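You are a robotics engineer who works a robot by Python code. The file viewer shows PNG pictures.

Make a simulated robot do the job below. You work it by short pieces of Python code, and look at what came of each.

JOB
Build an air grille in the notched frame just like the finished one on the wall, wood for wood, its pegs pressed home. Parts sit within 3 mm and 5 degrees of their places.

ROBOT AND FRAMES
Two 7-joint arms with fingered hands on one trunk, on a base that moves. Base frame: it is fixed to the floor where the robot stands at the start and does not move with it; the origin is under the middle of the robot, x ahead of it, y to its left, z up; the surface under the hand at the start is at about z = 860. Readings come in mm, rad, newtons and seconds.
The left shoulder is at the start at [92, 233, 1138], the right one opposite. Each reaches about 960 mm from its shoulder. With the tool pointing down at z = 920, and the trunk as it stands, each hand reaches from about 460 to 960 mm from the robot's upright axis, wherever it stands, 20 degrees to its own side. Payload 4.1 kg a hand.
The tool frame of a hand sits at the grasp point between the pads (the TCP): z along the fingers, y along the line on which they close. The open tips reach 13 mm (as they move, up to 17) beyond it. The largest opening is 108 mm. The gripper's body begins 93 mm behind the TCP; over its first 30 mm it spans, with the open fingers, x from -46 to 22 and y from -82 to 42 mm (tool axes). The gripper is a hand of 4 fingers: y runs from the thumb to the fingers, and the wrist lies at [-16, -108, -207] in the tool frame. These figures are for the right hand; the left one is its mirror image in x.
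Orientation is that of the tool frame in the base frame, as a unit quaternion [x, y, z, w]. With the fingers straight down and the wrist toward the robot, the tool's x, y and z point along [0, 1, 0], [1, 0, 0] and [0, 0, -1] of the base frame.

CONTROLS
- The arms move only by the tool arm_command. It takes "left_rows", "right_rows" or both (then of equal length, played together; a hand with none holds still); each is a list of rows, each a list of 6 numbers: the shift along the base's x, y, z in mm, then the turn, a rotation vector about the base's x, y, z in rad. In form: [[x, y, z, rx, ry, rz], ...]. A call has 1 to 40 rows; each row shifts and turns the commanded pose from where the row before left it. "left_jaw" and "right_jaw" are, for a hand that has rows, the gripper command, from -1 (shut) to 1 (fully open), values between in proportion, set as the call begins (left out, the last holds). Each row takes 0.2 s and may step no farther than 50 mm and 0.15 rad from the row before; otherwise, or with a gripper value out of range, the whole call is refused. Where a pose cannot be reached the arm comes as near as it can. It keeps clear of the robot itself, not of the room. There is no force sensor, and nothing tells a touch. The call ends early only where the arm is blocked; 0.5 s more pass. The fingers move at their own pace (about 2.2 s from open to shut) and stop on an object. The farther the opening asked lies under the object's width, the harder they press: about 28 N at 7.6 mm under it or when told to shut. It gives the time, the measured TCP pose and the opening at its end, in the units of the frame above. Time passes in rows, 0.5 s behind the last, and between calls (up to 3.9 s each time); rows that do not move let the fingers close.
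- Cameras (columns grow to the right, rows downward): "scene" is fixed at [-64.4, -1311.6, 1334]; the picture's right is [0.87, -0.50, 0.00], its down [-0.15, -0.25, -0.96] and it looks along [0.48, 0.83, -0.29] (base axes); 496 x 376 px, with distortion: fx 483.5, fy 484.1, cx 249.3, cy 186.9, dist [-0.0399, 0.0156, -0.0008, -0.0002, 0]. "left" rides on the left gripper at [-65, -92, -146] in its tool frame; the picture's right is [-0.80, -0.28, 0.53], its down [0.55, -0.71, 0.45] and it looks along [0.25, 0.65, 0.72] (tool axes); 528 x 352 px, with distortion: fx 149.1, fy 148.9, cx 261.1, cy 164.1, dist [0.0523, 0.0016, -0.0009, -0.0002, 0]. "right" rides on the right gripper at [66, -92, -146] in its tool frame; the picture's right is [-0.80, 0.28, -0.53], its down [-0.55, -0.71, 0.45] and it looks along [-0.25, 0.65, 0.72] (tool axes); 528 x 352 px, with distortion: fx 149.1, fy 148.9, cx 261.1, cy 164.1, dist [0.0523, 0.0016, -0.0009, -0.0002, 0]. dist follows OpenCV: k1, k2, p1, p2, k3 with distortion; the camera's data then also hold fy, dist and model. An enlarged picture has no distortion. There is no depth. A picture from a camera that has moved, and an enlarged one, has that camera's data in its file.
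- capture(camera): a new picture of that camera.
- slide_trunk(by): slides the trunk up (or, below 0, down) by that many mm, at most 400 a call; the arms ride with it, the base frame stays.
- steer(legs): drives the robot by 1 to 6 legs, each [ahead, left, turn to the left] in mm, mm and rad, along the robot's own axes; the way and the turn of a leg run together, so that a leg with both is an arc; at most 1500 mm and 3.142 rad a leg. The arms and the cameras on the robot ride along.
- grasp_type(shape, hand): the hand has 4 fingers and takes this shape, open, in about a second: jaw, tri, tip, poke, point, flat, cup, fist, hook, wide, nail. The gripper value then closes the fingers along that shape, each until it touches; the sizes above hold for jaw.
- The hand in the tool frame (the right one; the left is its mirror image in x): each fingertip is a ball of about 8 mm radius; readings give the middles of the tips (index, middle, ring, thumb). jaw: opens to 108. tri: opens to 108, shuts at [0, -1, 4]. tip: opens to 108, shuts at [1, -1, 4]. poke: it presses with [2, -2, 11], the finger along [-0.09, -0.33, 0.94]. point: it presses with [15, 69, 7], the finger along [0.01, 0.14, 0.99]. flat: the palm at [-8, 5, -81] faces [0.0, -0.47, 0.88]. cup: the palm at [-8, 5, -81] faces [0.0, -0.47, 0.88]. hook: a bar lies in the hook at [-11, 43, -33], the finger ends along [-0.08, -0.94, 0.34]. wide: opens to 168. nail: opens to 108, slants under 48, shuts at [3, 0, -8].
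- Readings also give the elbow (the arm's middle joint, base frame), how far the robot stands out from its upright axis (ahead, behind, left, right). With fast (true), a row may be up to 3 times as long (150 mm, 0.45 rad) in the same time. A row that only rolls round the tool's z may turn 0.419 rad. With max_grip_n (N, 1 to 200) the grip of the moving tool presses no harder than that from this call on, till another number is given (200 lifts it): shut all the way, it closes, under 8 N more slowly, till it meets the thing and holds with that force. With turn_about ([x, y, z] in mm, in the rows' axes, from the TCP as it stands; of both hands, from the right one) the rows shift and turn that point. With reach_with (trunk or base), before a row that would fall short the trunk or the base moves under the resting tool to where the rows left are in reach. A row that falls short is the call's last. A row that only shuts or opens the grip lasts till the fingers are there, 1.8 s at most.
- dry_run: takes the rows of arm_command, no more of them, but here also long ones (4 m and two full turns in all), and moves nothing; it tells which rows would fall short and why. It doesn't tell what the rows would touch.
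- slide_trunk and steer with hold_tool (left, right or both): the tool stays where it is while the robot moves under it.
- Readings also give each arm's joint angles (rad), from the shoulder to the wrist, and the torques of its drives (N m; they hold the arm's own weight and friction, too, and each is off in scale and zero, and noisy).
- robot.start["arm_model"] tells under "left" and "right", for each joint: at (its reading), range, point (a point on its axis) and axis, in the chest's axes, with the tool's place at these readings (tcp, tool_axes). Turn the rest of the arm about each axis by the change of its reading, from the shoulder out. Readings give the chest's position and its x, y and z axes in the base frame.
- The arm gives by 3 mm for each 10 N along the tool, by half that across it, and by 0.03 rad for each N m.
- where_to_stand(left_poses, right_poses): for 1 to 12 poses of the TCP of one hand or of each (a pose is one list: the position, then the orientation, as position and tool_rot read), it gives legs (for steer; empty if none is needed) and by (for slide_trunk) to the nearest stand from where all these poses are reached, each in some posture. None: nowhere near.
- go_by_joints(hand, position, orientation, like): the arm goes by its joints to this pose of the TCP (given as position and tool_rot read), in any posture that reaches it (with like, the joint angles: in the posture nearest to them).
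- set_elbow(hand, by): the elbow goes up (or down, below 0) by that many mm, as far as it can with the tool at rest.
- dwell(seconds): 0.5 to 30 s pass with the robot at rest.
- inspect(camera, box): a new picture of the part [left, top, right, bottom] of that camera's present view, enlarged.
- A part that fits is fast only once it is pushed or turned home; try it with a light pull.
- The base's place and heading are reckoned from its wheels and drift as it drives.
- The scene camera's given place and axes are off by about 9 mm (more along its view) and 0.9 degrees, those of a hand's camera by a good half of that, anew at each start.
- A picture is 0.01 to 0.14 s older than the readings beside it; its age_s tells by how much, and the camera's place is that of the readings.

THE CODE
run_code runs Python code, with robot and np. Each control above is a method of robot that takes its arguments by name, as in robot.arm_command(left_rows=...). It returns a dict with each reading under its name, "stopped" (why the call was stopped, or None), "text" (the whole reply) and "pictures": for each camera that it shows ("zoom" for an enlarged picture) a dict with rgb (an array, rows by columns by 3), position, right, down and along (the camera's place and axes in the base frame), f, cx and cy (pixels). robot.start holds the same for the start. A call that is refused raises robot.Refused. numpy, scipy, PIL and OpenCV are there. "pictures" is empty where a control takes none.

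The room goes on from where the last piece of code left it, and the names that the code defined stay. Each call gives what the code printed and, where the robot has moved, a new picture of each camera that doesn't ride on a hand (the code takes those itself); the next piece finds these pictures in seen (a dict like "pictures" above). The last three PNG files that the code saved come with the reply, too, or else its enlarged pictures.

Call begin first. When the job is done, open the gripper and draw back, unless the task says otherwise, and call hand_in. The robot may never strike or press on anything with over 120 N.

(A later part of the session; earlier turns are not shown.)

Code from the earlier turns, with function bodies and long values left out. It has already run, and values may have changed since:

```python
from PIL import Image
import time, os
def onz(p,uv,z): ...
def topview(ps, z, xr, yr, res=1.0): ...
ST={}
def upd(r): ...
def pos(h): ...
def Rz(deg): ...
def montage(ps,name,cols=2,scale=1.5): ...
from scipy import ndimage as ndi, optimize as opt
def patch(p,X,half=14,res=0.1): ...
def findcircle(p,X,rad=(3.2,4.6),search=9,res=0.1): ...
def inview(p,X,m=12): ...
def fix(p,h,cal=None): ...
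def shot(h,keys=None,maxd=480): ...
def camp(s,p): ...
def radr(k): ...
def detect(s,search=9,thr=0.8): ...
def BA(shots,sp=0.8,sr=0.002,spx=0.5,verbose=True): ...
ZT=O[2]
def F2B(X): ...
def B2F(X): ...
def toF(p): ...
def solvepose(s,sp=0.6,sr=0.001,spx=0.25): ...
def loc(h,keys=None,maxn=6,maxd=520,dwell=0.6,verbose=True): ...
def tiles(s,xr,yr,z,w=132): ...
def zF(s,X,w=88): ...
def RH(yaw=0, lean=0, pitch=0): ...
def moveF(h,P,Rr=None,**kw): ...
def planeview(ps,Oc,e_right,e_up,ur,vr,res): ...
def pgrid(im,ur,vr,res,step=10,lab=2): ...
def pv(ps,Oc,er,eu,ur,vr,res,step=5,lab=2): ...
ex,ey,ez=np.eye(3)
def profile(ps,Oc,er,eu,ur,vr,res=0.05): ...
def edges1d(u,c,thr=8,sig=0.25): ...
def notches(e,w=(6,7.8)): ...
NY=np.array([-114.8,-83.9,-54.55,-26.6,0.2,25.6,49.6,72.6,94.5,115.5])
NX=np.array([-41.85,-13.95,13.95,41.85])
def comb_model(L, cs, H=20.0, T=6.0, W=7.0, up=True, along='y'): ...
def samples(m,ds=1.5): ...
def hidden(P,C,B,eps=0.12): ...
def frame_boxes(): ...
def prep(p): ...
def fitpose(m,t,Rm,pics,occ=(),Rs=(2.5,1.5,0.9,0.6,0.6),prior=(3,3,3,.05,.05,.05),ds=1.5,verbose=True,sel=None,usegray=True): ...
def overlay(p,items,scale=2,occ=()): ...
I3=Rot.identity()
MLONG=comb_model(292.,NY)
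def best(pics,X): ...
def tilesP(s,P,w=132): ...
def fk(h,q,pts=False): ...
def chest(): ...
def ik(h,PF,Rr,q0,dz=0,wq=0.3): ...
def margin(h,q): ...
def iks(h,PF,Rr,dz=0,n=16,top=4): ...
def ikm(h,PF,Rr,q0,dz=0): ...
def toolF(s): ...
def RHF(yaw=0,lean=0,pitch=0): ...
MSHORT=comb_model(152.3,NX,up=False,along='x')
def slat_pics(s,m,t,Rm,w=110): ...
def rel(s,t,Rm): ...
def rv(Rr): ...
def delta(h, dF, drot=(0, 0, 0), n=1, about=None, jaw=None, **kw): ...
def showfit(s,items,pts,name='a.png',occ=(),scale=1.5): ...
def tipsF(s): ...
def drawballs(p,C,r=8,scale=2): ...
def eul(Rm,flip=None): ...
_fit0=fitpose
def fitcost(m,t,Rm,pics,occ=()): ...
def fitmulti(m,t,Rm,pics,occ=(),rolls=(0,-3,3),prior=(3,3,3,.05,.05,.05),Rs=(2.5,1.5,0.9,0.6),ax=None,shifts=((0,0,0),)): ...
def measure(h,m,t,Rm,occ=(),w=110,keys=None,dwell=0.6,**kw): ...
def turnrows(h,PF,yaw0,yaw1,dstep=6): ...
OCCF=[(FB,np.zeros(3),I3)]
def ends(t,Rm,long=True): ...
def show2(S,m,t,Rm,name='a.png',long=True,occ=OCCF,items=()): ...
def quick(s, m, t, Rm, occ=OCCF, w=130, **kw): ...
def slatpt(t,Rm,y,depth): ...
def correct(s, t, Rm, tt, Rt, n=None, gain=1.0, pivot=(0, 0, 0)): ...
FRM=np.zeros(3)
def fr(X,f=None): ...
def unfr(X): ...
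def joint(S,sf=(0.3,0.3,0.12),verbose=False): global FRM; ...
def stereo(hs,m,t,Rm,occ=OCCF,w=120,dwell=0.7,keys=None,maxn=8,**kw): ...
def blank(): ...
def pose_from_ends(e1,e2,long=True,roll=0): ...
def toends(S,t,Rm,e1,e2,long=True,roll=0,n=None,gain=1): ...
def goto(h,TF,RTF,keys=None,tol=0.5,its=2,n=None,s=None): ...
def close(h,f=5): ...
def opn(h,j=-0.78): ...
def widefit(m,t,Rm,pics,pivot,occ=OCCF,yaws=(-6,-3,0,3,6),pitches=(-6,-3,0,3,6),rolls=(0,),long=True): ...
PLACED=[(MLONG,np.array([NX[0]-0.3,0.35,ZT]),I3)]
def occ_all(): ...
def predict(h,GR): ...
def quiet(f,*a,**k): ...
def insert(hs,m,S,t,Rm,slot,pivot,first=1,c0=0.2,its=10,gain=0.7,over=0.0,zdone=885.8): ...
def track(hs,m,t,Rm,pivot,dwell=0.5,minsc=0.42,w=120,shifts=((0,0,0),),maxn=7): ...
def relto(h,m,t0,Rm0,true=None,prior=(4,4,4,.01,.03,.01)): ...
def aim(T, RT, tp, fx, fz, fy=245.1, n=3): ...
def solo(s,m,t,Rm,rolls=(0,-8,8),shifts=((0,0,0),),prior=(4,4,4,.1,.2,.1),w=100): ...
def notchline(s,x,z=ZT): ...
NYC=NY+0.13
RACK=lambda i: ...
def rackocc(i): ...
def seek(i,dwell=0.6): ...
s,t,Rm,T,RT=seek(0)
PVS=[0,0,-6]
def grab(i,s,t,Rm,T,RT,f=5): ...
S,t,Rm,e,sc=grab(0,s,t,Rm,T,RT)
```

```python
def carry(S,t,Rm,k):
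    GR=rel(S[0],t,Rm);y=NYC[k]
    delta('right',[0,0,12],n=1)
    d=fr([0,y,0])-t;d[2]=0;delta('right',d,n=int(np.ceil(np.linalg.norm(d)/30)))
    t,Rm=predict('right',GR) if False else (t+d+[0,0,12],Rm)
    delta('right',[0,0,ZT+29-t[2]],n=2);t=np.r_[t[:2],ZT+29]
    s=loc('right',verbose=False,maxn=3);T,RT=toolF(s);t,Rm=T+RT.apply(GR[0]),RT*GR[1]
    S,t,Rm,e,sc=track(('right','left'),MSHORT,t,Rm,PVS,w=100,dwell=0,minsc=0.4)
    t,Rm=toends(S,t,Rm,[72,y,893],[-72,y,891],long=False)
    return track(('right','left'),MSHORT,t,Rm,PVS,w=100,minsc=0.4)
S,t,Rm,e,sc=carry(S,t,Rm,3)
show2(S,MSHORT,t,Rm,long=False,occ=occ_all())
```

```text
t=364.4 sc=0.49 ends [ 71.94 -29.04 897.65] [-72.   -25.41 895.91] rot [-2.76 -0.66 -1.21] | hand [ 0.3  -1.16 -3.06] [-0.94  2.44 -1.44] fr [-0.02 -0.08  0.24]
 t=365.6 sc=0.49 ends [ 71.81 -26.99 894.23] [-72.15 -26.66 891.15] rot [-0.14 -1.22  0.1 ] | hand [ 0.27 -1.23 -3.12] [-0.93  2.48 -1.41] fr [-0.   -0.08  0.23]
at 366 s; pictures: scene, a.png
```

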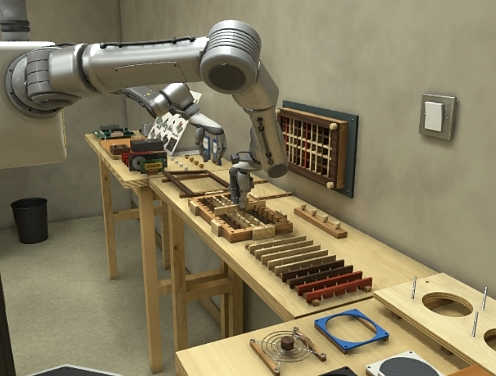

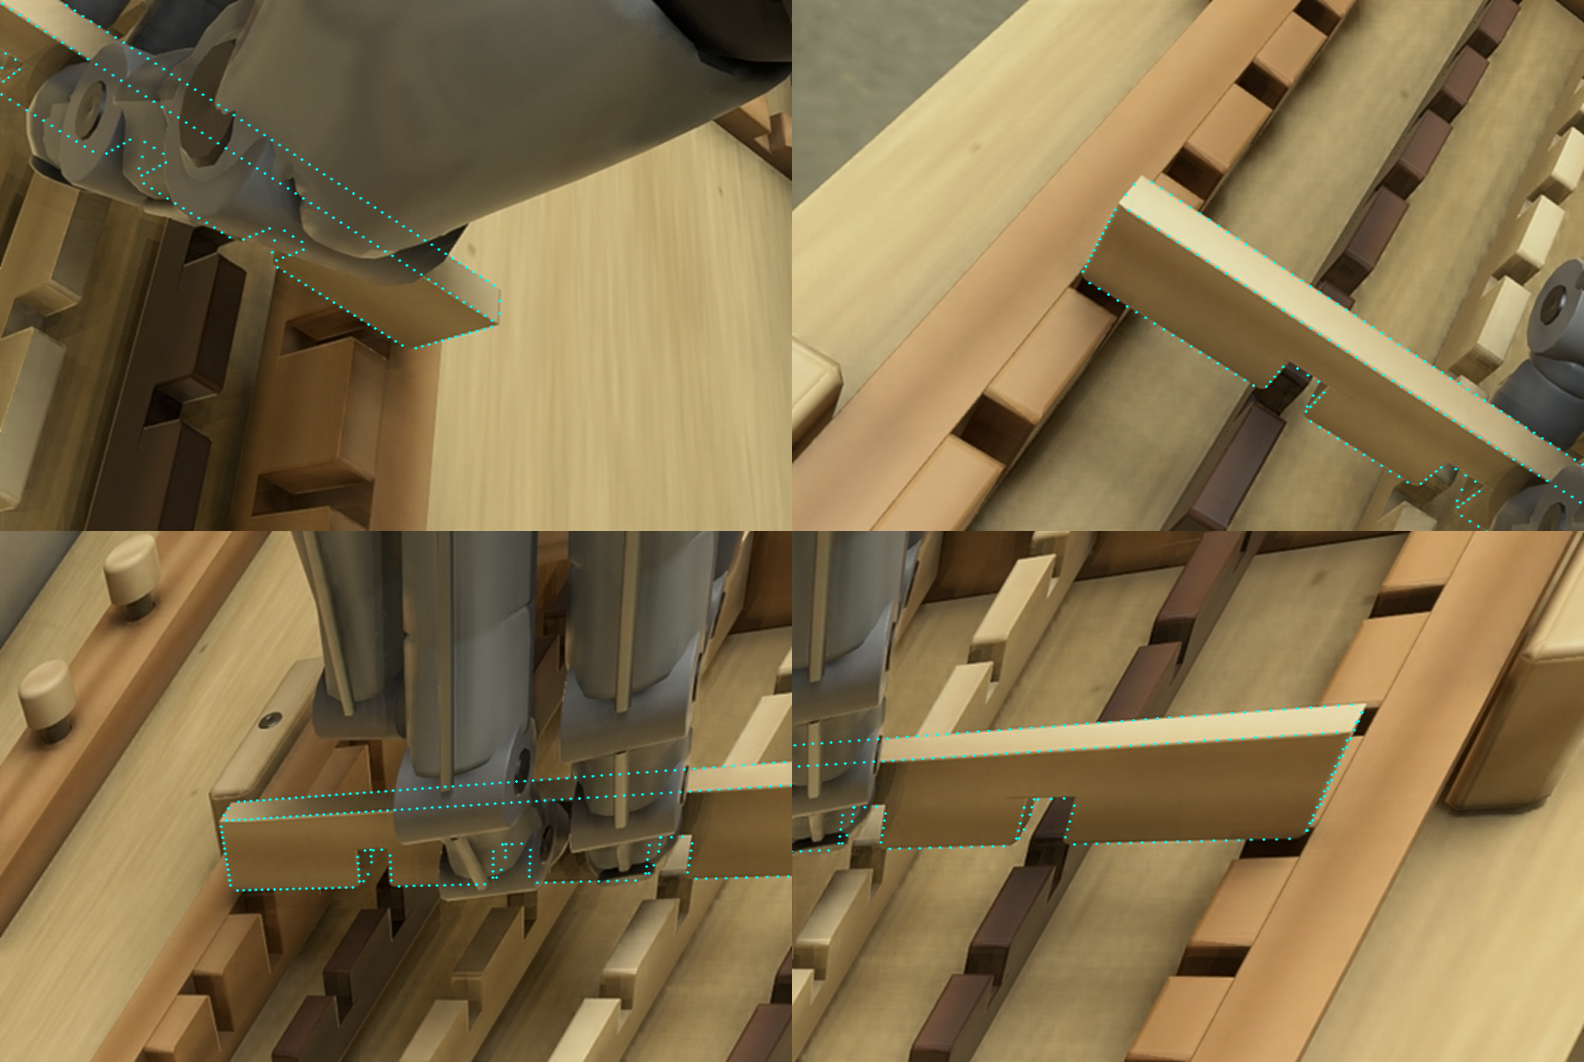

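```python
_track=track
def track(hs,m,t,Rm,pivot,**kw):
    if m is MSHORT: kw.setdefault('w',100);kw.setdefault('minsc',0.4)
    return _track(hs,m,t,Rm,pivot,**kw)
S,t,Rm,ok=insert(('right','left'),MSHORT,S,t,Rm,NYC[3],PVS,first=1,c0=0.0)
show2(S,MSHORT,t,Rm,long=False,occ=occ_all())
```

```text
t=367.0 sc=0.49 ends [ 72.14 -26.39 891.54] [-71.75 -26.12 886.  ] rot [ 0.05 -2.2   0.14] | hand [ 0.31 -1.18 -3.02] [-0.96  2.35 -1.46] fr [ 0.01 -0.09  0.24]
 t=368.4 sc=0.48 ends [ 72.27 -25.89 887.15] [-71.71 -25.96 885.02] rot [-1.23 -0.85  0.26] | hand [ 0.14 -1.15 -2.99] [-1.26  3.53 -1.31] fr [-0.03 -0.08  0.24]
 t=369.8 sc=0.47 ends [ 71.92 -26.36 884.12] [-72.08 -26.2  884.36] rot [0.39 0.1  0.18] | hand [ 0.13 -1.19 -2.93] [-1.17  2.29 -1.42] fr [-0.   -0.05  0.25]
  both ends in
at 370 s; pictures: scene, a.png
```

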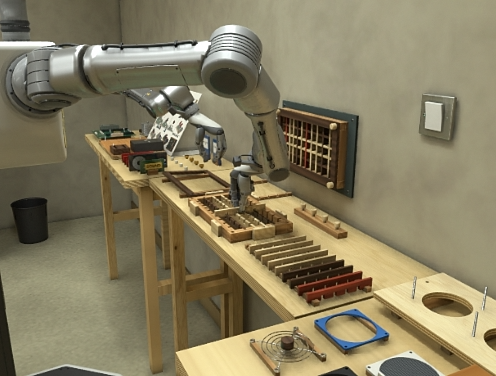

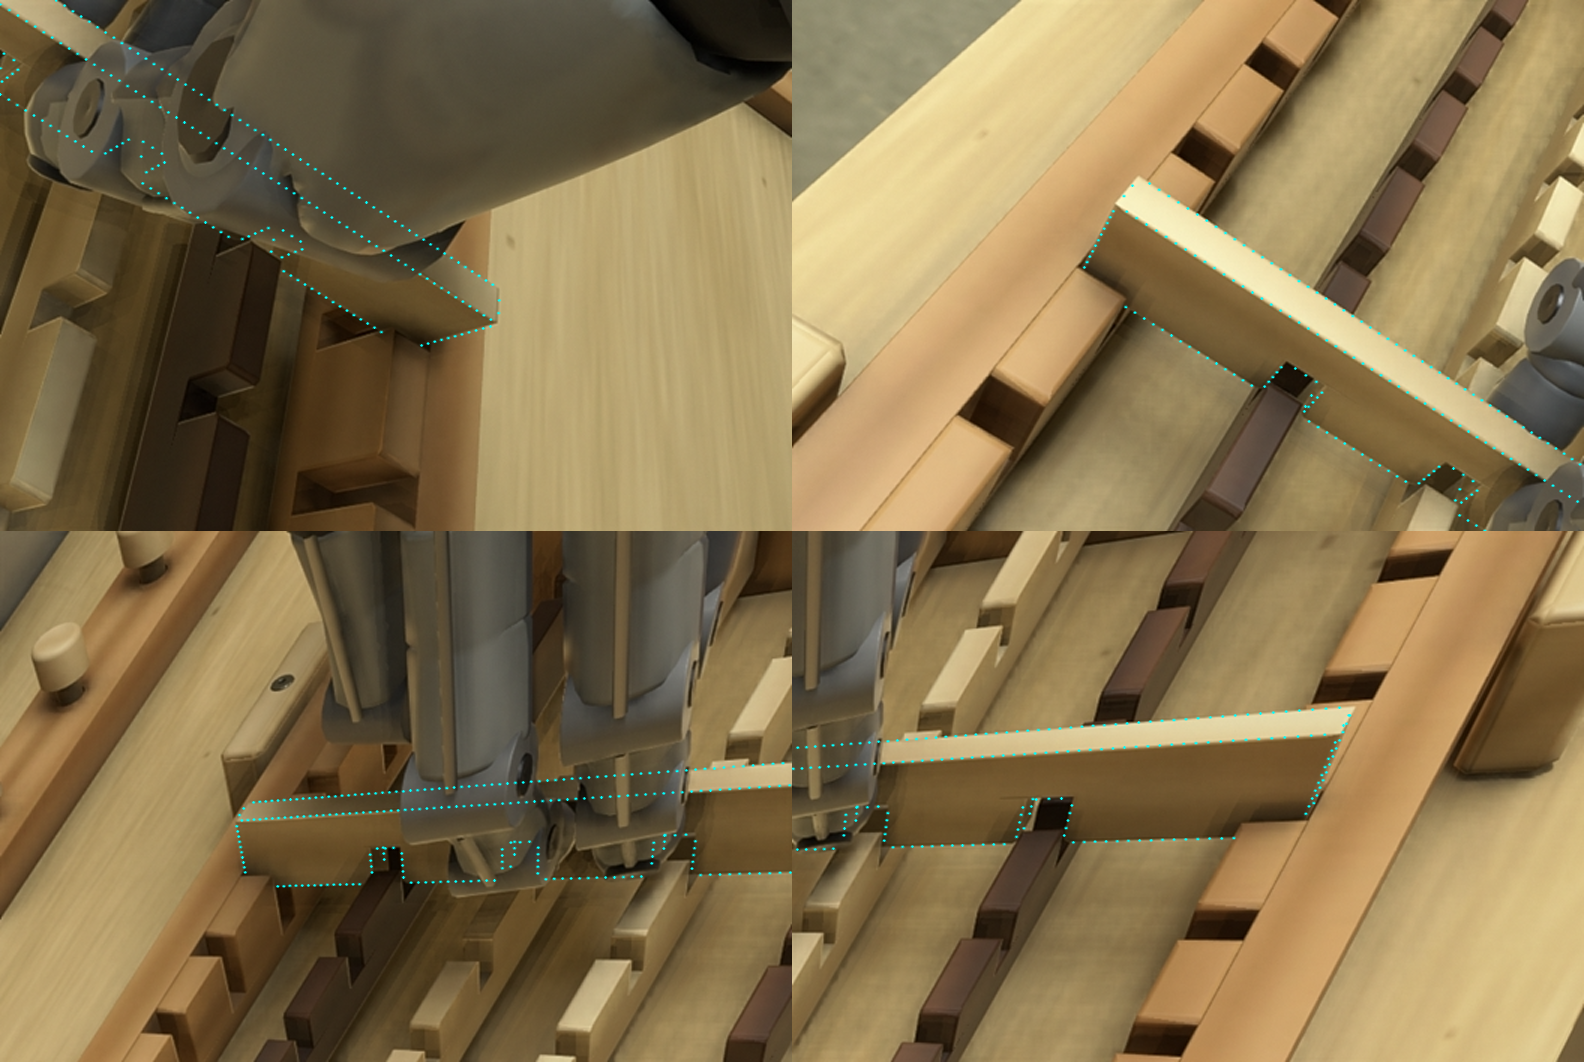

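```python
def seat(k,lift=(0,-25,40)):
    delta('right',[0,0,25],n=3);delta('right',np.array(lift)-[0,0,25],n=1)
    return check(k)
def check(k,hs=('right','left')):
    upd(robot.dwell(seconds=0.5))
    S=[loc(h,dwell=0,verbose=False,maxn=6) for h in hs];quiet(joint,S);pics=[];occ=occ_all();t0=fr([0,NYC[k],ZT+5])
    for s in S: pics+=slat_pics(s,MSHORT,t0,I3,100)
    out=[]
    for z1,z2 in((0,0),(10,10),(5,5),(0,10),(10,0),(16,16),(5,10),(10,5),(10,15),(15,10)):
        tt,Rt=pose_from_ends([72,NYC[k],ZT-20+z1],[-72,NYC[k],ZT-20+z2],False)
        a,b=quiet(_fit0,MSHORT,tt,Rt,pics,occ=occ,Rs=(2,1.2,0.7),prior=(1,1,3,.02,.05,.01),ds=2.5);out.append((fitcost(MSHORT,a,b,pics,occ),a,b))
    out.sort(key=lambda o:-o[0]);sc,t,Rm=out[0];e=unfr(ends(t,Rm,False))
    print(f'  check {k} sc={sc:.2f} proud',e[:,2]-(ZT-20),'y',e[:,1]-NYC[k],'x',e[:,0].mean().round(2),[round(o[0],2) for o in out[:4]]);return S,t,Rm,e,sc
opn('right',-0.8)
S,t,Rm,e,sc=seat(3)
show2(S,MSHORT,t,Rm,long=False,occ=occ_all())
```

```text
opened 8.7 [[8.8, 12.5, 5.3], [-8.1, 13.6, 3.9], [-27.6, -8.3, -59.8], [0.9, -13.6, 2.8]]
  check 3 sc=0.61 proud [0.11 0.08] y [-0.07  0.19] x 0.04 [0.61, 0.34, 0.33, 0.33]
at 374 s; pictures: scene, a.png
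```

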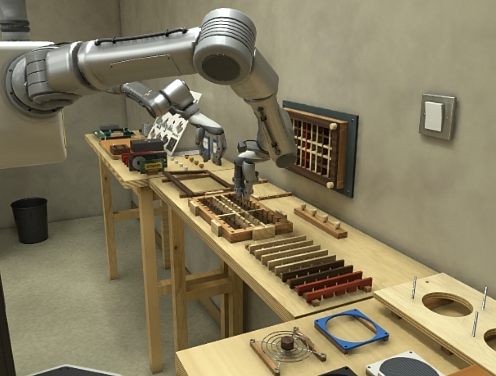

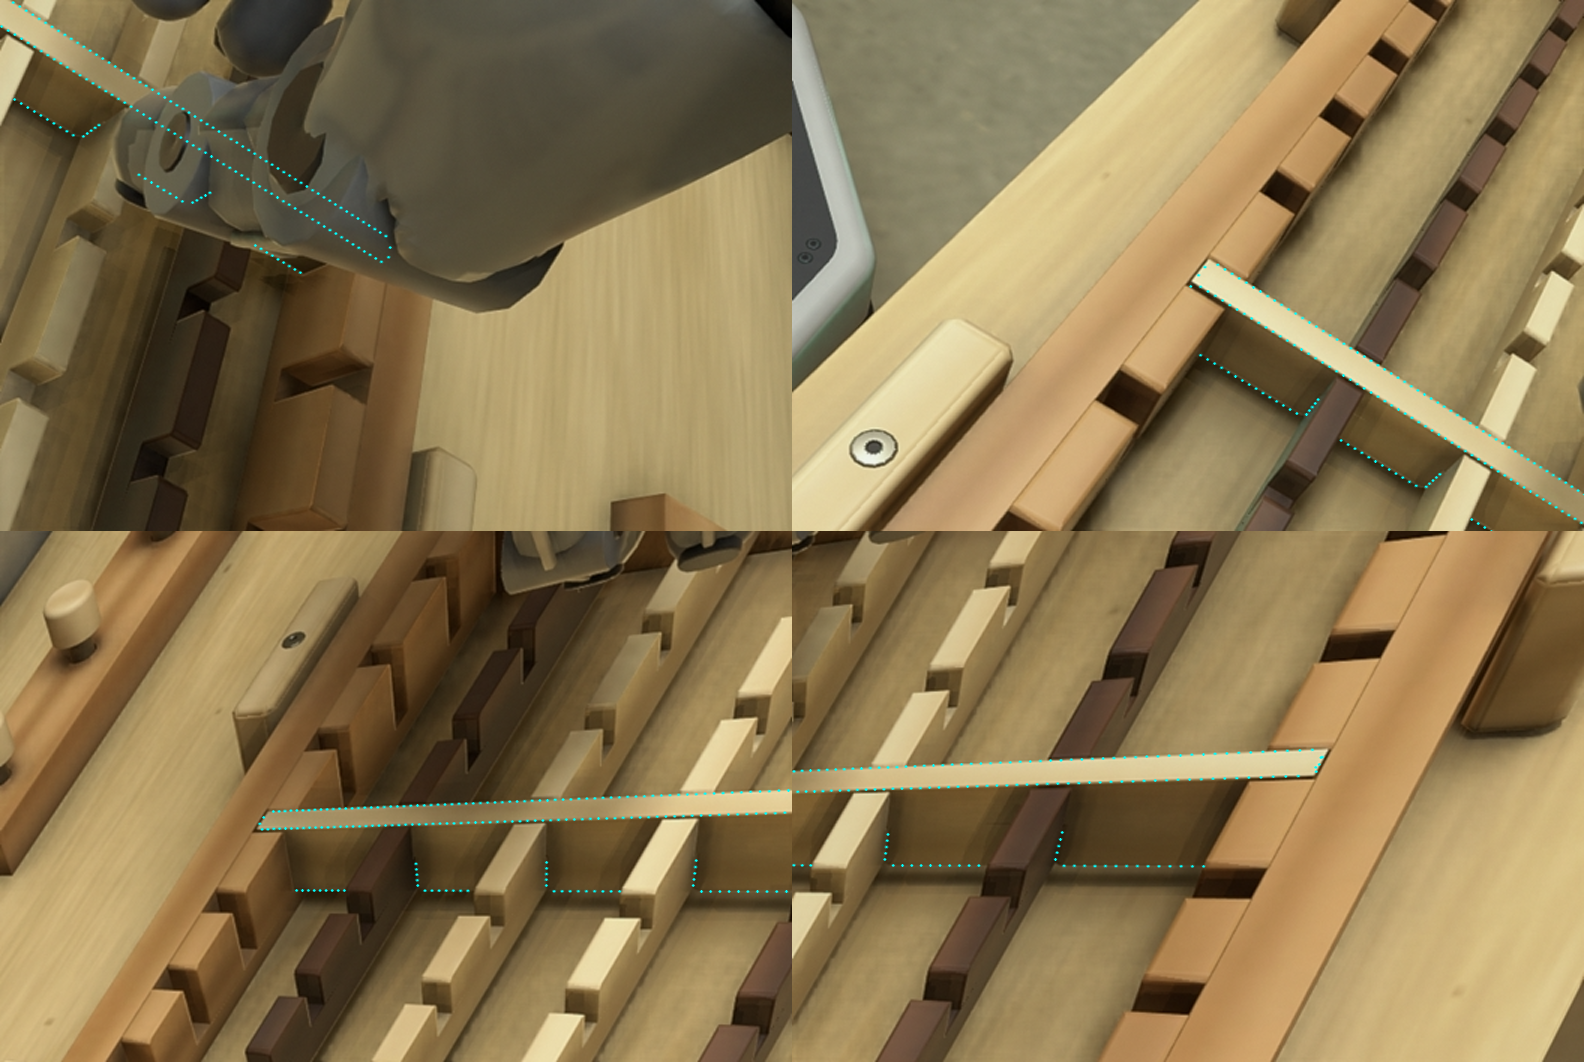

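```python
PLACED.append((MSHORT,np.array([0,NYC[3],ZT]),I3))
def cycle(i,k):
    print('== rack',i,'slot',k)
    P=B2F(pos('right'))
    if moveF('right',[0,RACK(i)[1]+1.8,935],RH(90),step=40,verbose=False) is None: return False
    if moveF('right',RACK(i)+[0,1.8,20],RH(90),step=15,verbose=False) is None: return False
    s,t,Rm,T,RT=seek(i)
    if np.abs(t-RACK(i)).max()>2.5: print('odd');return False
    delta('right',t+[0,1.8,14]-T,rv(RHF(90)*RT.inv()),n=2)
    s,t,Rm,T,RT=seek(i)
    S,t,Rm,e,sc=grab(i,s,t,Rm,T,RT)
    globals().update(S=S,t=t,Rm=Rm)
    if sc<0.36 or np.abs(eul(Rm)).max()>8 or e[:,2].min()<890: print('grab odd');show2(S,MSHORT,t,Rm,long=False);return False
    S,t,Rm,e,sc=carry(S,t,Rm,k)
    globals().update(S=S,t=t,Rm=Rm)
    if sc<0.38: print('carry odd');show2(S,MSHORT,t,Rm,long=False);return False
    S,t,Rm,ok=insert(('right','left'),MSHORT,S,t,Rm,NYC[k],PVS,first=1,c0=0.0)
    globals().update(S=S,t=t,Rm=Rm)
    if not ok: print('not in');show2(S,MSHORT,t,Rm,long=False,occ=occ_all());return False
    opn('right',-0.77)
    S,t,Rm,e,sc=seat(k)
    globals().update(S=S,t=t,Rm=Rm)
    PLACED.append((MSHORT,np.array([0,NYC[k],ZT]),I3))
    good=np.abs(e[:,2]-(ZT-20)).max()<1 and sc>0.42
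    if not good: show2(S,MSHORT,t,Rm,long=False,occ=occ_all())
    else: Image.fromarray(topview([S[1]['F']]+S[1]['T'],ZT,(-100,100),(-175,175),0.7)).save('a.png')
    return good
opn('right',-0.77)
t0=time.time();print(cycle(1,0),time.time()-t0)
```

```text
opened 10.2 [[9.7, 13.9, 4.9], [-8.9, 14.1, 3.8], [-27.6, -8.3, -59.8], [-0.5, -15.4, 3.1]]
== rack 1 slot 0
  seek off [0.02 0.02 0.26] [0.17 0.1  0.11] 0.46 tool-slat [ 0.29  2.62 20.65] [-0.2   0.28  0.01] Ds4s5B
  seek off [0.01 0.01 0.14] [0.13 0.06 0.09] 0.45 tool-slat [ 0.28  1.42 14.91] [-0.19  0.34  0.  ] Ds4s5B
  seek off [-0.1  -0.08  0.38] [0.23 0.12 0.11] 0.45 tool-slat [ 0.16  1.91 -2.46] [ 0.07 -0.25 -0.03] Ds4s5s1
  closed 0.2 [[9.6, 8.2, 5.6], [-9.9, 7.2, 3.7], [-27.0, -6.0, -68.0], [0.2, -10.3, 4.7]]
 t=385.1 sc=0.44 ends [  70.67 -242.17  898.74] [ -73.32 -242.67  900.39] rot [-2.07  0.64  0.47] | hand [-0.   -2.59 -3.04] [0.99 2.14 0.47] fr [-0.06 -0.15  0.26]
 t=388.8 sc=0.49 ends [  71.55 -113.14  895.59] [ -72.39 -117.1   896.06] rot [-1.25  0.17  1.81] | hand [ 0.05 -2.42 -2.65] [0.4  1.31 1.82] fr [-0.05 -0.06  0.23]
 t=390.1 sc=0.48 ends [  72.48 -115.11  892.55] [ -71.5  -115.16  890.45] rot [ 0.12 -0.83  0.26] | hand [ 0.01 -2.41 -2.61] [0.4  1.11 1.77] fr [-0.04 -0.05  0.24]
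 t=391.5 sc=0.48 ends [  71.58 -113.61  894.14] [ -72.21 -115.1   886.57] rot [-2.1  -3.03  0.77] | hand [ 0.39 -2.18 -2.52] [-0.38  3.53  2.34] fr [-0.04 -0.06  0.23]
 t=392.9 sc=0.49 ends [  71.62 -115.35  888.93] [ -72.35 -115.14  885.73] rot [ 0.63 -1.28  0.16] | hand [-0.01 -2.44 -2.47] [0.15 1.44 2.18] fr [-0.01 -0.03  0.24]
 t=394.4 sc=0.49 ends [  72.5  -115.83  890.38] [ -71.35 -114.32  883.98] rot [-1.41 -2.54 -0.4 ] | hand [ 0.22 -2.22 -2.5 ] [-1.16  3.47  1.66] fr [-0.05 -0.05  0.23]
 t=395.8 sc=0.49 ends [  71.88 -114.67  889.09] [ -72.03 -115.14  884.01] rot [-1.1  -2.03  0.41] | hand [ 0.19 -2.09 -2.43] [-1.04  3.92  1.99] fr [-0.08 -0.05  0.24]
 t=397.2 sc=0.48 ends [  71.72 -114.74  888.67] [ -72.22 -115.13  884.27] rot [-0.95 -1.75  0.37] | hand [ 0.26 -1.99 -2.49] [-1.26  4.05  1.98] fr [-0.05 -0.06  0.23]
 t=398.6 sc=0.49 ends [  72.25 -113.66  887.77] [ -71.66 -114.46  882.69] rot [-0.82 -2.03  0.54] | hand [ 0.38 -2.02 -2.38] [-1.85  4.62  2.16] fr [-0.03 -0.08  0.24]
 t=400.0 sc=0.49 ends [  71.76 -113.92  887.5 ] [ -72.15 -114.72  882.52] rot [-0.79 -1.98  0.55] | hand [ 0.28 -2.06 -2.41] [-2.29  4.83  2.22] fr [-0.04 -0.03  0.25]
 t=401.4 sc=0.49 ends [  72.17 -114.25  885.95] [ -71.8  -114.99  883.13] rot [-0.18 -1.12  0.52] | hand [ 0.28 -2.15 -2.43] [-1.25  4.75  2.67] fr [-0.05 -0.07  0.23]
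 t=402.8 sc=0.48 ends [  72.17 -114.24  883.87] [ -71.82 -115.04  883.36] rot [ 0.07 -0.2   0.55] | hand [ 0.11 -2.11 -2.35] [-1.39  4.48  2.71] fr [-0.06 -0.06  0.24]
  both ends in
  opened 10.9 [[8.9, 14.4, 4.7], [-8.9, 14.1, 4.7], [-26.7, -8.6, -59.6], [0.3, -15.1, 4.2]]
  check 0 sc=0.67 proud [0.22 0.06] y [-0.04 -0.03] x 0.05 [0.67, 0.45, 0.33, 0.29]
True 346.17260479927063
at 407 s; pictures: scene, a.png
```

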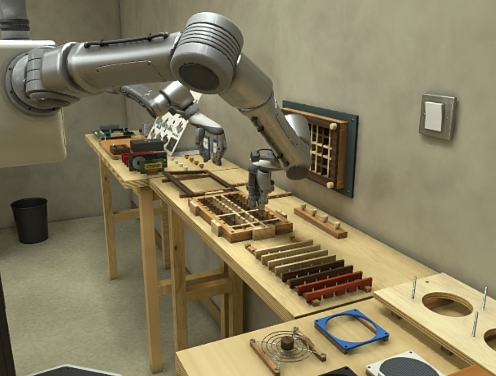

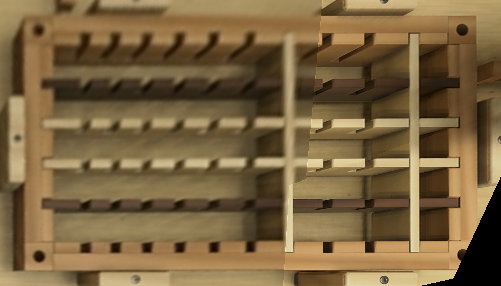

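```python
def insert(hs,m,S,t,Rm,slot,pivot,first=1,c0=0.2,its=12,gain=0.7,over=0.0,zdone=885.8):
    long=m is not MSHORT;a,b=(0,1) if long else (1,0)
    for it_ in range(its+1):
        e=unfr(ends(t,Rm,long));g=e.copy();ea=slot-e[:,a];eb=c0-e[:,b].mean()
        inn=e[:,2]<ZT-0.9;sec=1-first
        if e[:,2].max()<zdone: print('  both ends in');return S,t,Rm,True
        if it_==its: break
        if inn[sec] and not inn[first]: first,sec=sec,first
        g[:,b]+=eb*gain
        for k in(0,1): g[k,a]+=ea[k]*(gain if not inn[k] else 0.4)
        def nextz(k):
            nonlocal over
            ok=abs(ea[k])<1.0 and abs(eb)<1.0
            if e[k,2]>ZT+0.5: return ZT-2.2 if ok else ZT+0.3
            d=(2.0 if abs(ea[k])<0.65 and abs(eb)<0.65 else 0.6) if over<6 else 0;over+=d
            return e[k,2]-d
        if not inn[first]:
            g[first,2]=nextz(first);g[sec,2]=max(ZT+1.5,min(e[sec,2],ZT+2.5))
        elif not inn[sec]:
            g[sec,2]=nextz(sec);g[first,2]=max(min(e[first,2],ZT-3),ZT-4.5)
        else:
            g[:,2]=ZT-4.5
        roll=eul(Rm)[1 if long else 0]*0.5
        t,Rm=toends(S,t,Rm,g[0],g[1],long,roll=roll,n=2)
        S,t,Rm,e,sc=track(hs,m,t,Rm,pivot,shifts=((0,0,0),(0,0,1.5)),maxn=5)
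        if sc<0.38: print('  poor fit');return S,t,Rm,False
    return S,t,Rm,False
print(cycle(2,2))
```

```text
== rack 2 slot 2
  seek off [-0.07 -0.14  0.29] [0.22 0.22 0.12] 0.45 tool-slat [-0.4   3.94 19.07] [0.13 0.13 0.04] Ds4s5s1
  seek off [-0.04 -0.05  0.15] [0.19 0.21 0.11] 0.43 tool-slat [ 0.2   1.31 14.19] [0.13 0.14 0.07] Ds4s5s1
  seek off [ 0.01 -0.22  0.41] [0.24 0.17 0.15] 0.43 tool-slat [ 0.23  1.61 -2.47] [-0.01 -0.2  -0.41] s3Ds4s5
  closed 0.0 [[8.8, 8.7, 4.6], [-9.4, 9.1, 5.6], [-26.8, -7.6, -66.5], [0.7, -9.7, 4.0]]
 t=416.8 sc=0.46 ends [  68.46 -273.23  895.2 ] [ -75.42 -271.39  900.78] rot [ 0.58  2.22 -0.49] | hand [ 0.46 -1.81 -2.66] [ 2.45 -0.57 -0.08] fr [-0.02 -0.12  0.26]
 t=421.2 sc=0.45 ends [ 71.54 -56.66 899.23] [-72.35 -50.92 899.48] rot [-0.44  0.11 -2.04] | hand [ 0.46 -1.34 -2.55] [ 0.26  0.28 -1.68] fr [-0.03 -0.04  0.24]
 t=422.4 sc=0.50 ends [ 71.27 -54.86 890.84] [-72.73 -55.38 890.86] rot [-0.42  0.01  0.44] | hand [ 0.55 -1.29 -2.59] [ 1.11  0.66 -1.36] fr [-0.01 -0.03  0.24]
 t=423.8 sc=0.51 ends [ 71.62 -54.33 891.48] [-72.3  -54.7  886.77] rot [-0.63 -1.88  0.38] | hand [ 0.53 -1.33 -2.58] [ 1.12  0.9  -1.38] fr [-0.03 -0.01  0.24]
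 t=425.2 sc=0.51 ends [ 72.75 -54.83 887.33] [-71.24 -53.96 885.78] rot [-1.37 -0.62 -0.11] | hand [ 0.44 -1.08 -2.67] [ 0.65  1.91 -1.95] fr [-0.03 -0.01  0.24]
 t=426.6 sc=0.50 ends [ 72.06 -54.55 880.44] [-71.86 -54.9  885.2 ] rot [0.32 1.9  0.38] | hand [ 0.38 -1.32 -2.59] [ 2.84  0.87 -1.48] fr [-0.04 -0.03  0.25]
  both ends in
  opened 11.7 [[10.1, 13.9, 3.8], [-8.7, 14.1, 3.8], [-26.8, -7.6, -59.9], [-1.0, -14.5, 4.0]]
  check 2 sc=0.65 proud [0.14 0.13] y [ 0.15 -0.19] x 0.05 [0.65, 0.35, 0.33, 0.31]
True
at 431 s; pictures: scene, a.png
```

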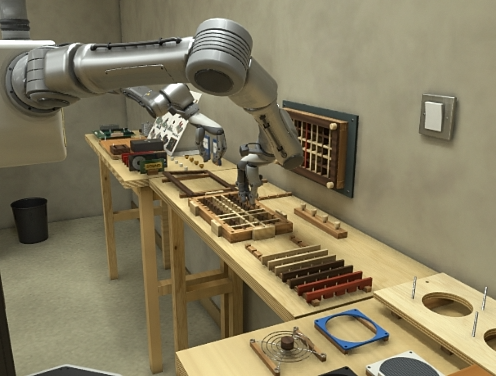

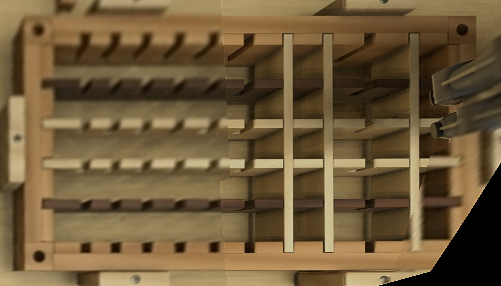

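```python
print(cycle(3,5))
```

```text
== rack 3 slot 5
  seek off [-0.02  0.    0.06] [0.06 0.17 0.06] 0.41 tool-slat [ 0.17  2.09 20.26] [-0.07  0.01  0.03] s3Ds4s5
  seek off [ 0.01 -0.2   0.24] [0.03 0.13 0.05] 0.41 tool-slat [-0.16  2.25 14.06] [-0.1  -0.    0.02] s3Ds4s5
  seek off [ 0.11 -0.09  0.21] [0.16 0.17 0.15] 0.42 tool-slat [ 0.31  1.5  -2.51] [-0.05  0.02  0.05] s3Ds4s5
  closed 2.6 [[9.8, 10.0, 4.2], [-9.2, 9.2, 3.4], [-27.8, -5.3, -69.2], [0.9, -8.9, 3.4]]
 t=441.6 sc=0.47 ends [  68.68 -305.15  897.58] [ -75.23 -300.32  898.94] rot [ 1.31  0.52 -1.65] | hand [ 0.26 -1.06 -2.77] [ 0.61 -1.36 -1.67] fr [-0.01 -0.21  0.28]
 t=446.7 sc=0.46 ends [ 71.35  22.65 897.08] [-72.48  29.31 898.48] rot [-2.21  0.6  -2.39] | hand [ 0.23 -1.   -2.93] [ 0.55  2.17 -2.41] fr [ 0.   -0.02  0.25]
 t=447.9 sc=0.49 ends [ 72.37  25.06 893.02] [-71.63  25.79 892.57] rot [-0.47 -0.18 -0.07] | hand [ 0.18 -0.9  -2.78] [ 1.23  2.61 -2.24] fr [-0.12 -0.06  0.22]
 t=449.3 sc=0.48 ends [ 71.85  25.27 890.54] [-72.07  25.35 885.91] rot [ 0.28 -1.84  0.19] | hand [ 0.14 -1.01 -2.82] [ 1.2   2.2  -2.46] fr [-0.1  -0.08  0.22]
 t=450.7 sc=0.47 ends [ 72.11  26.54 886.96] [-71.88  26.31 885.42] rot [ 0.24 -0.61  0.31] | hand [ 0.1  -0.96 -2.72] [ 1.3   2.22 -2.33] fr [-0.12 -0.08  0.22]
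 t=452.1 sc=0.46 ends [ 72.    25.41 884.81] [-71.99  26.32 883.22] rot [ 0.21 -0.63 -0.14] | hand [ 0.22 -1.14 -3.01] [ 0.51  2.07 -2.77] fr [-0.11 -0.08  0.22]
  both ends in
  opened 12.3 [[9.1, 14.0, 3.8], [-8.8, 12.7, 3.8], [-27.6, -7.3, -60.0], [-0.5, -14.3, 3.1]]
  check 5 sc=0.60 proud [0.15 0.05] y [-0.19  0.09] x 0.06 [0.6, 0.34, 0.32, 0.32]
True
at 456 s; pictures: scene, a.png
```

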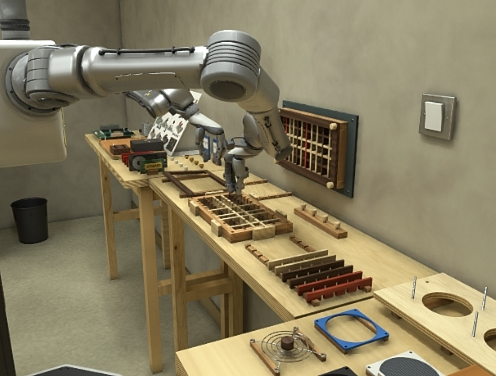

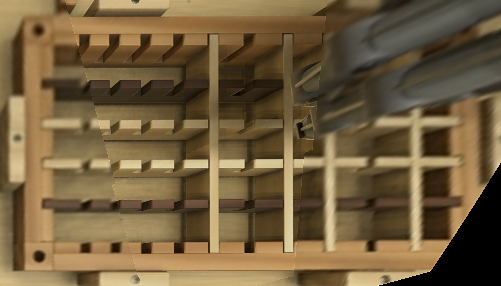

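```python
print(cycle(4,7))
```

```text
== rack 4 slot 7
  seek off [ 0.04 -0.48  0.62] [0.09 0.2  0.14] 0.45 tool-slat [ 0.06  4.41 17.96] [-0.57  0.06  0.05] s3Ds4
  seek off [0.28 0.14 0.09] [0.17 0.26 0.22] 0.43 tool-slat [-0.1   2.14 14.58] [-0.01 -0.08  0.11] s3Ds4
  seek off [ 0.29 -0.18  0.45] [0.17 0.26 0.24] 0.43 tool-slat [-0.02  2.28 -2.04] [ 0.07  0.1  -0.39] s3Ds4
  closed 1.0 [[8.5, 9.3, 3.3], [-9.0, 8.0, 5.2], [-26.7, -6.9, -67.0], [0.2, -9.8, 2.3]]
 t=466.7 sc=0.48 ends [  70.13 -339.25  898.87] [ -73.65 -331.25  898.39] rot [-0.32 -0.18 -2.93] | hand [-0.   -2.32 -1.96] [-0.22  0.37 -2.43] fr [-0.01 -0.12  0.26]
 t=472.4 sc=0.46 ends [ 71.43  68.13 898.77] [-72.25  77.67 897.  ] rot [-0.86 -0.68 -3.58] | hand [-0.   -2.02 -1.28] [-0.69  0.95 -3.16] fr [-0.13 -0.05  0.22]
 t=473.6 sc=0.48 ends [ 71.29  72.02 892.08] [-72.7   71.6  891.04] rot [ 0.08 -0.41  0.41] | hand [-0.01 -2.16 -1.51] [-0.69  1.03 -3.15] fr [-0.03 -0.01  0.25]
 t=475.0 sc=0.48 ends [ 71.64  73.4  891.06] [-72.34  73.01 889.02] rot [-0.21 -0.81  0.4 ] | hand [-0.08 -2.18 -1.56] [-0.66  1.11 -3.15] fr [ 0.01 -0.02  0.25]
 t=476.4 sc=0.46 ends [ 71.83  71.73 890.75] [-72.07  72.3  885.35] rot [-0.22 -2.15 -0.01] | hand [-0.04 -2.18 -1.52] [-0.68  1.02 -3.53] fr [-0.12 -0.04  0.22]
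 t=478.6 sc=0.46 ends [ 72.63  71.64 889.59] [-71.25  72.58 883.71] rot [ 1.05 -2.34 -0.12] | hand [-0.05 -2.21 -1.66] [-1.41 -0.01 -3.61] fr [-0.09 -0.07  0.23]
 t=480.0 sc=0.46 ends [ 71.85  72.58 887.66] [-72.13  72.36 885.43] rot [-0.22 -0.89  0.3 ] | hand [-0.03 -2.2  -1.46] [-0.92  0.84 -3.58] fr [-0.15 -0.04  0.22]
 t=481.4 sc=0.46 ends [ 71.76  73.15 886.04] [-72.23  72.86 885.09] rot [ 0.01 -0.38  0.34] | hand [-0.1  -2.28 -1.58] [-0.86  0.84 -3.5 ] fr [-0.09 -0.06  0.22]
 t=482.8 sc=0.45 ends [ 72.25  72.55 884.  ] [-71.75  72.39 883.95] rot [-0.59 -0.02  0.29] | hand [-0.07 -2.23 -1.5 ] [-0.81  0.91 -3.56] fr [-0.07 -0.08  0.23]
  both ends in
  opened 10.3 [[9.3, 13.6, 4.3], [-8.9, 14.0, 5.2], [-26.5, -8.0, -59.0], [-0.2, -14.8, 4.8]]
  check 7 sc=0.63 proud [0.08 0.08] y [-0.14 -0.08] x -0.1 [0.63, 0.33, 0.33, 0.33]
True
at 487 s; pictures: scene, a.png
```

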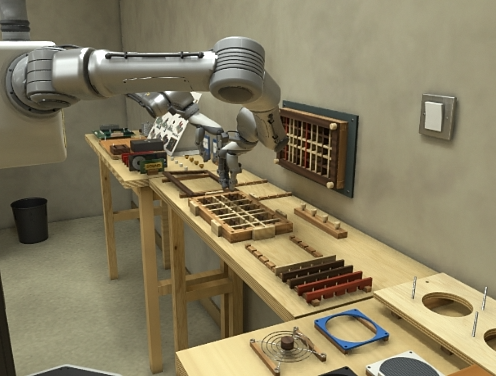

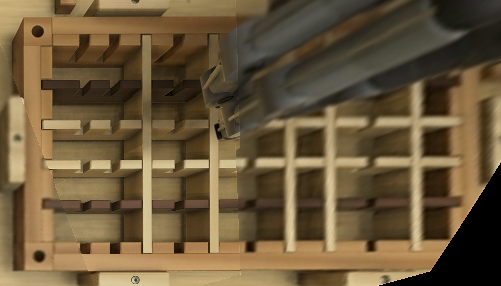

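```python
print(cycle(5,8))
```

```text
== rack 5 slot 8
  seek off [-0.25 -0.56  0.34] [ 0.17  0.01 -0.01] 0.46 tool-slat [-1.07  2.78 19.81] [ 0.02  0.04 -0.41] s3Ds4
  seek off [-0.49 -0.25  0.17] [ 0.03 -0.12 -0.14] 0.45 tool-slat [ 1.12  1.05 13.95] [-0.16 -0.32  0.09] s3Ds4
  seek off [-0.39 -0.57  0.48] [0.26 0.05 0.05] 0.45 tool-slat [-0.85  1.14 -2.62] [0.17 0.19 0.1 ] s3Ds4
  closed 0.0 [[8.3, 9.0, 4.5], [-8.8, 8.6, 5.2], [-27.4, -6.5, -67.4], [1.4, -9.3, 4.0]]
 t=498.5 sc=0.49 ends [  69.85 -369.68  898.49] [ -74.   -363.7   901.16] rot [-1.68  1.09 -2.11] | hand [-0.8  -1.72 -3.09] [ 0.89  1.86 -2.3 ] fr [-0.05 -0.19  0.25]
 t=505.3 sc=0.42 ends [ 71.58  90.08 896.88] [-72.2   97.79 898.42] rot [-1.54  0.65 -2.82] | hand [-0.81 -1.63 -2.41] [ 0.44  1.67 -3.02] fr [-0.05 -0.04  0.24]
 t=506.5 sc=0.43 ends [ 72.4   93.26 893.41] [-71.58  94.57 891.24] rot [-0.85 -0.86 -0.27] | hand [-0.79 -1.44 -2.42] [ 0.46  2.67 -3.1 ] fr [-0.01  0.    0.26]
 t=507.9 sc=0.47 ends [ 71.94  95.37 889.5 ] [-72.02  95.23 886.02] rot [-0.83 -1.39  0.25] | hand [-0.84 -1.49 -2.48] [ 0.5   2.8  -3.08] fr [-0.13 -0.06  0.21]
 t=509.3 sc=0.46 ends [ 71.99  94.17 887.29] [-71.96  94.2  883.68] rot [-0.22 -1.44  0.19] | hand [-0.97 -1.82 -2.36] [-0.37  2.62 -3.09] fr [-0.17 -0.04  0.2 ]
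 t=510.7 sc=0.47 ends [ 71.48  94.75 883.82] [-72.51  94.31 882.67] rot [ 0.53 -0.46  0.48] | hand [-1.07 -1.95 -2.24] [-0.78  2.09 -2.88] fr [-0.24 -0.2   0.3 ]
  both ends in
  opened 14.6 [[8.5, 14.0, 4.2], [-9.1, 14.3, 4.3], [-27.0, -7.3, -59.8], [-0.3, -15.4, 2.5]]
  check 8 sc=0.65 proud [0.06 0.17] y [0.2  0.33] x -0.2 [0.65, 0.35, 0.35, 0.33]
True
at 515 s; pictures: scene, a.png
```

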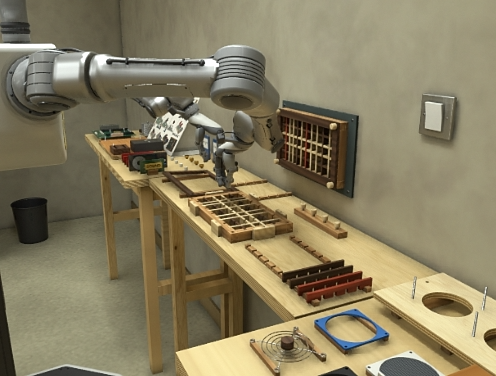

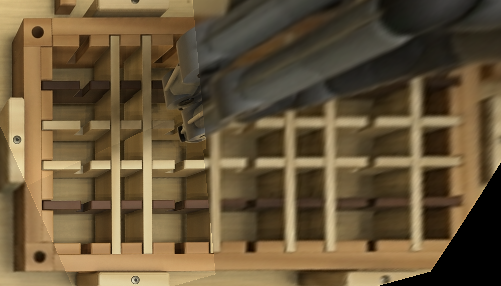

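```python
print(cycle(6,1))
```

```text
== rack 6 slot 1
  seek off [ 0.44  0.55 -0.4 ] [-0.41  0.1   0.21] 0.53 tool-slat [ 0.37  3.51 20.68] [-0.35  0.03 -0.13] s3Ds4
  seek off [ 0.26 -0.07 -0.1 ] [-0.43  0.19  0.13] 0.52 tool-slat [ 0.05  1.84 14.35] [ 0.12 -0.16 -0.16] s3Ds4
  seek off [ 0.28  0.22 -0.02] [-0.55  0.02  0.09] 0.5 tool-slat [ 0.2   1.25 -2.07] [ 0.08 -0.09 -0.16] s3Ds4s2
  closed 3.5 [[9.7, 9.4, 4.2], [-9.2, 8.2, 3.8], [-27.1, -8.0, -67.0], [1.1, -9.8, 2.4]]
 t=527.3 sc=0.65 ends [  68.24 -402.13  898.86] [ -75.12 -388.56  897.4 ] rot [-0.38 -0.56 -5.02] | hand [ 0.67 -1.18 -1.48] [-0.46  0.44 -4.87] fr [-0.14 -0.35  0.39]
 t=532.2 sc=0.56 ends [ 70.44 -92.98 901.31] [-72.56 -76.63 896.87] rot [-1.71 -1.68 -6.19] | hand [ 0.53 -1.96 -1.77] [-1.74  1.59 -6.02] fr [-0.13 -0.27  0.35]
 t=533.3 sc=0.53 ends [ 72.39 -84.76 893.45] [-71.6  -84.41 891.54] rot [-0.69 -0.76  0.22] | hand [ 0.49 -1.93 -1.8 ] [-1.77  2.29 -5.98] fr [-0.08 -0.24  0.36]
 t=534.7 sc=0.53 ends [ 71.68 -83.24 887.83] [-72.31 -84.31 889.3 ] rot [1.51 0.6  0.78] | hand [ 0.01 -2.19 -2.31] [ 0.77  0.5  -5.99] fr [-0.12 -0.24  0.36]
 t=535.8 sc=0.56 ends [ 71.51 -83.94 889.89] [-72.45 -83.86 886.79] rot [ 0.49 -1.23  0.33] | hand [ 0.05 -2.16 -2.25] [ 0.9   0.65 -6.18] fr [-0.14 -0.23  0.36]
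 t=537.1 sc=0.53 ends [ 72.69 -83.8  886.67] [-71.27 -83.52 883.16] rot [-0.69 -1.4   0.24] | hand [ 0.18 -1.98 -1.91] [ 0.04  1.67 -6.25] fr [-0.14 -0.22  0.36]
 t=538.4 sc=0.54 ends [ 72.38 -84.11 885.45] [-71.58 -83.73 882.28] rot [-0.05 -1.26  0.21] | hand [ 0.19 -2.03 -1.97] [-1.15  1.24 -6.31] fr [-0.13 -0.24  0.37]
  both ends in
  opened 11.9 [[9.6, 13.7, 3.7], [-9.9, 14.2, 3.7], [-27.7, -8.0, -60.2], [-0.4, -15.3, 3.3]]
  check 1 sc=0.54 proud [0.29 0.13] y [-0.02  0.3 ] x 0.04 [0.54, 0.34, 0.3, 0.3]
True
at 543 s; pictures: scene, a.png
```

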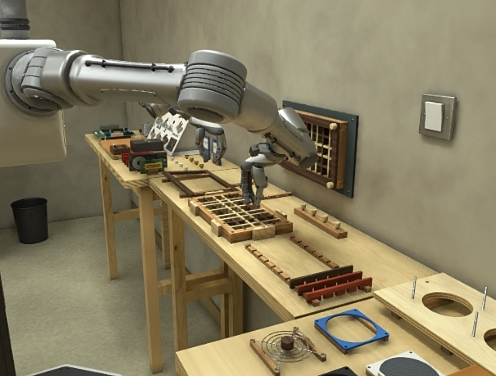

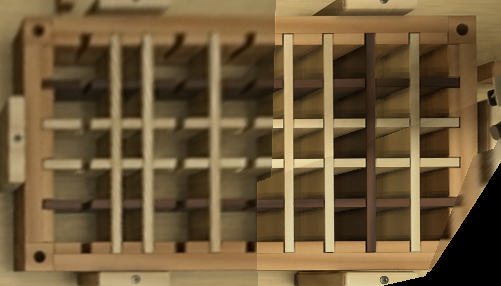

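```python
print(cycle(7,6))
```

```text
== rack 7 slot 6
  seek off [-0.02 -0.04 -0.07] [-0.61 -0.09  0.07] 0.54 tool-slat [ 2.38  2.81 19.82] [-0.07 -0.2  -0.17] s3Ds4s2
  seek off [ 0.08 -0.11  0.36] [-0.72 -0.07  0.14] 0.53 tool-slat [ 0.8   1.91 14.36] [-0.12 -0.18 -0.16] s3Ds4s2
  seek off [ 0.15 -0.26  0.25] [-0.64  0.01  0.09] 0.51 tool-slat [ 0.08  1.21 -2.15] [0.11 0.03 0.2 ] s3Ds4s2
  closed 1.1 [[9.1, 9.4, 5.0], [-8.3, 9.0, 4.0], [-27.3, -6.8, -69.6], [1.3, -9.9, 3.6]]
 t=553.9 sc=0.63 ends [  68.95 -429.25  900.69] [ -74.93 -425.93  895.92] rot [ 0.85 -1.91 -0.93] | hand [ 0.44 -1.18 -1.42] [-1.96 -0.75 -1.08] fr [-0.13 -0.29  0.38]
 t=560.5 sc=0.52 ends [ 71.46  48.09 896.09] [-72.51  50.92 895.47] rot [-3.78 -0.22 -0.74] | hand [-0.03 -1.74 -1.89] [-0.25  3.81 -0.87] fr [-0.02 -0.23  0.39]
 t=561.7 sc=0.54 ends [ 71.77  49.66 892.59] [-72.23  49.86 891.41] rot [ 0.56 -0.47  0.3 ] | hand [-0.01 -1.79 -1.67] [-0.31  3.39 -0.73] fr [-0.05 -0.25  0.38]
 t=563.1 sc=0.51 ends [ 72.27  51.08 889.98] [-71.71  49.68 888.45] rot [ 0.54 -0.6   0.92] | hand [ 0.   -1.9  -2.19] [ 1.26  3.09 -0.58] fr [-0.13 -0.28  0.36]
 t=564.5 sc=0.50 ends [ 71.91  49.58 890.47] [-72.05  50.72 887.29] rot [ 2.39 -1.27 -0.11] | hand [-0.15 -2.   -1.94] [ 1.17  0.94 -1.15] fr [-0.21 -0.29  0.32]
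 t=566.0 sc=0.49 ends [ 73.42  50.52 889.07] [-70.47  49.96 883.42] rot [ 1.9  -2.24  0.6 ] | hand [ 0.06 -1.99 -2.26] [-0.45  0.33 -0.89] fr [-0.17 -0.3   0.34]
 t=567.4 sc=0.49 ends [ 72.    50.26 887.83] [-71.92  50.22 883.2 ] rot [ 1.22 -1.84  0.43] | hand [-0.06 -1.94 -2.26] [-0.55  0.34 -0.67] fr [-0.   -0.21  0.39]
 t=568.9 sc=0.47 ends [ 72.05  49.66 885.64] [-71.95  49.58 885.49] rot [ 1.57 -0.06  0.39] | hand [ 0.04 -1.85 -2.25] [ 0.24 -0.68 -0.76] fr [-0.1  -0.32  0.36]
  both ends in
  opened 10.2 [[9.9, 13.8, 4.2], [-9.3, 14.3, 4.9], [-26.9, -8.3, -59.8], [0.5, -15.0, 3.4]]
  check 6 sc=0.51 proud [0.47 0.17] y [0.99 0.3 ] x -0.02 [0.51, 0.31, 0.3, 0.3]
True
at 573 s; pictures: scene, a.png
```

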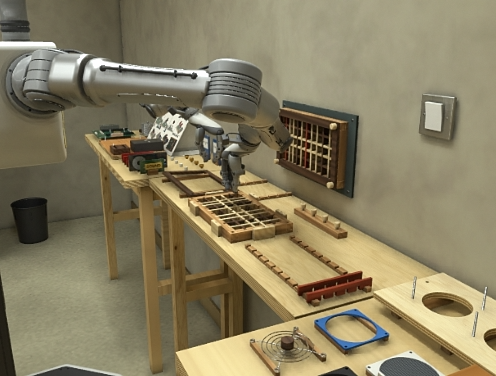

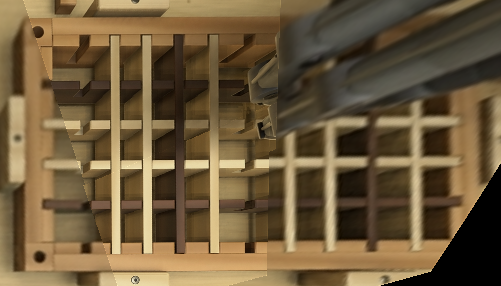

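```python
print(B2F(onz(seen['scene'],[(374,291),(443,273),(470,368)],885)))
print(cycle(8,4))
```

```text
[[  30.95 -547.92  885.  ]
 [ 203.68 -550.86  885.  ]
 [  11.14 -786.    885.  ]]
== rack 8 slot 4
  seek off [-0.38  0.18 -0.78] [ 0.48 -0.78 -0.4 ] 0.55 tool-slat [-0.24  3.   18.63] [-0.22 -0.08 -0.16] s3Ds4s2
  seek off [-0.62  0.38 -0.56] [ 0.61 -0.67 -0.44] 0.53 tool-slat [ 1.39  2.09 14.24] [ 0.25 -0.26 -0.23] s3Ds4s2
  seek off [-0.22  0.25 -0.19] [ 0.39 -0.5  -0.32] 0.49 tool-slat [ 0.46  2.47 -2.37] [-0.09  0.2   0.34] s3DCs4
  closed 0.2 [[9.4, 9.0, 4.0], [-9.8, 8.2, 4.0], [-26.1, -6.3, -68.4], [1.6, -10.3, 3.9]]
 t=585.6 sc=0.63 ends [  68.22 -459.37  898.67] [ -75.78 -458.45  898.75] rot [-3.52  0.03  0.02] | hand [ 0.36 -1.66 -3.17] [-0.07  3.49 -0.3 ] fr [-0.16 -0.4   0.38]
 t=592.2 sc=0.52 ends [ 70.73  -2.69 896.94] [-73.25  -0.78 898.88] rot [-3.23  0.78 -0.39] | hand [ 0.15 -1.99 -2.99] [ 0.62  3.12 -0.72] fr [-0.16 -0.29  0.35]
 t=593.4 sc=0.51 ends [ 73.1   -0.88 893.71] [-70.87   0.52 891.28] rot [-0.8  -0.96 -0.22] | hand [ 0.22 -1.93 -3.15] [ 0.21  3.73 -1.05] fr [-0.14 -0.32  0.34]
 t=594.8 sc=0.54 ends [ 72.1    1.22 891.8 ] [-71.86   0.7  888.71] rot [-0.28 -1.23  0.55] | hand [ 0.23 -2.03 -3.2 ] [ 0.09  3.68 -0.78] fr [-0.19 -0.28  0.34]
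 t=596.2 sc=0.55 ends [ 71.36   1.35 891.03] [-72.59   0.38 887.33] rot [ 0.68 -1.47  0.75] | hand [ 0.12 -1.99 -3.13] [ 0.03  3.21 -0.56] fr [-0.12 -0.26  0.36]
 t=597.7 sc=0.53 ends [ 71.86   0.3  887.58] [-72.08   0.9  883.6 ] rot [ 0.98 -1.58  0.15] | hand [ 0.16 -2.02 -2.95] [ 0.06  2.27 -0.68] fr [-0.07 -0.25  0.38]
 t=599.1 sc=0.53 ends [ 72.54   0.   887.16] [-71.39   0.12 882.84] rot [ 0.39 -1.72  0.34] | hand [ 0.39 -2.02 -3.17] [-1.04  2.28 -0.51] fr [-0.07 -0.25  0.38]
 t=600.6 sc=0.52 ends [ 71.28   0.98 881.54] [-72.7    0.64 884.16] rot [0.74 1.05 0.49] | hand [ 0.21 -1.87 -2.77] [-0.03  2.18 -0.35] fr [-0.1  -0.24  0.37]
  both ends in
  opened 13.4 [[10.6, 13.8, 3.6], [-9.9, 13.1, 3.7], [-27.1, -7.9, -60.4], [0.2, -14.9, 3.1]]
  check 4 sc=0.58 proud [0.4  0.21] y [0.7  0.52] x -0.07 [0.58, 0.33, 0.31, 0.3]
True
at 605 s; pictures: scene, a.png
```

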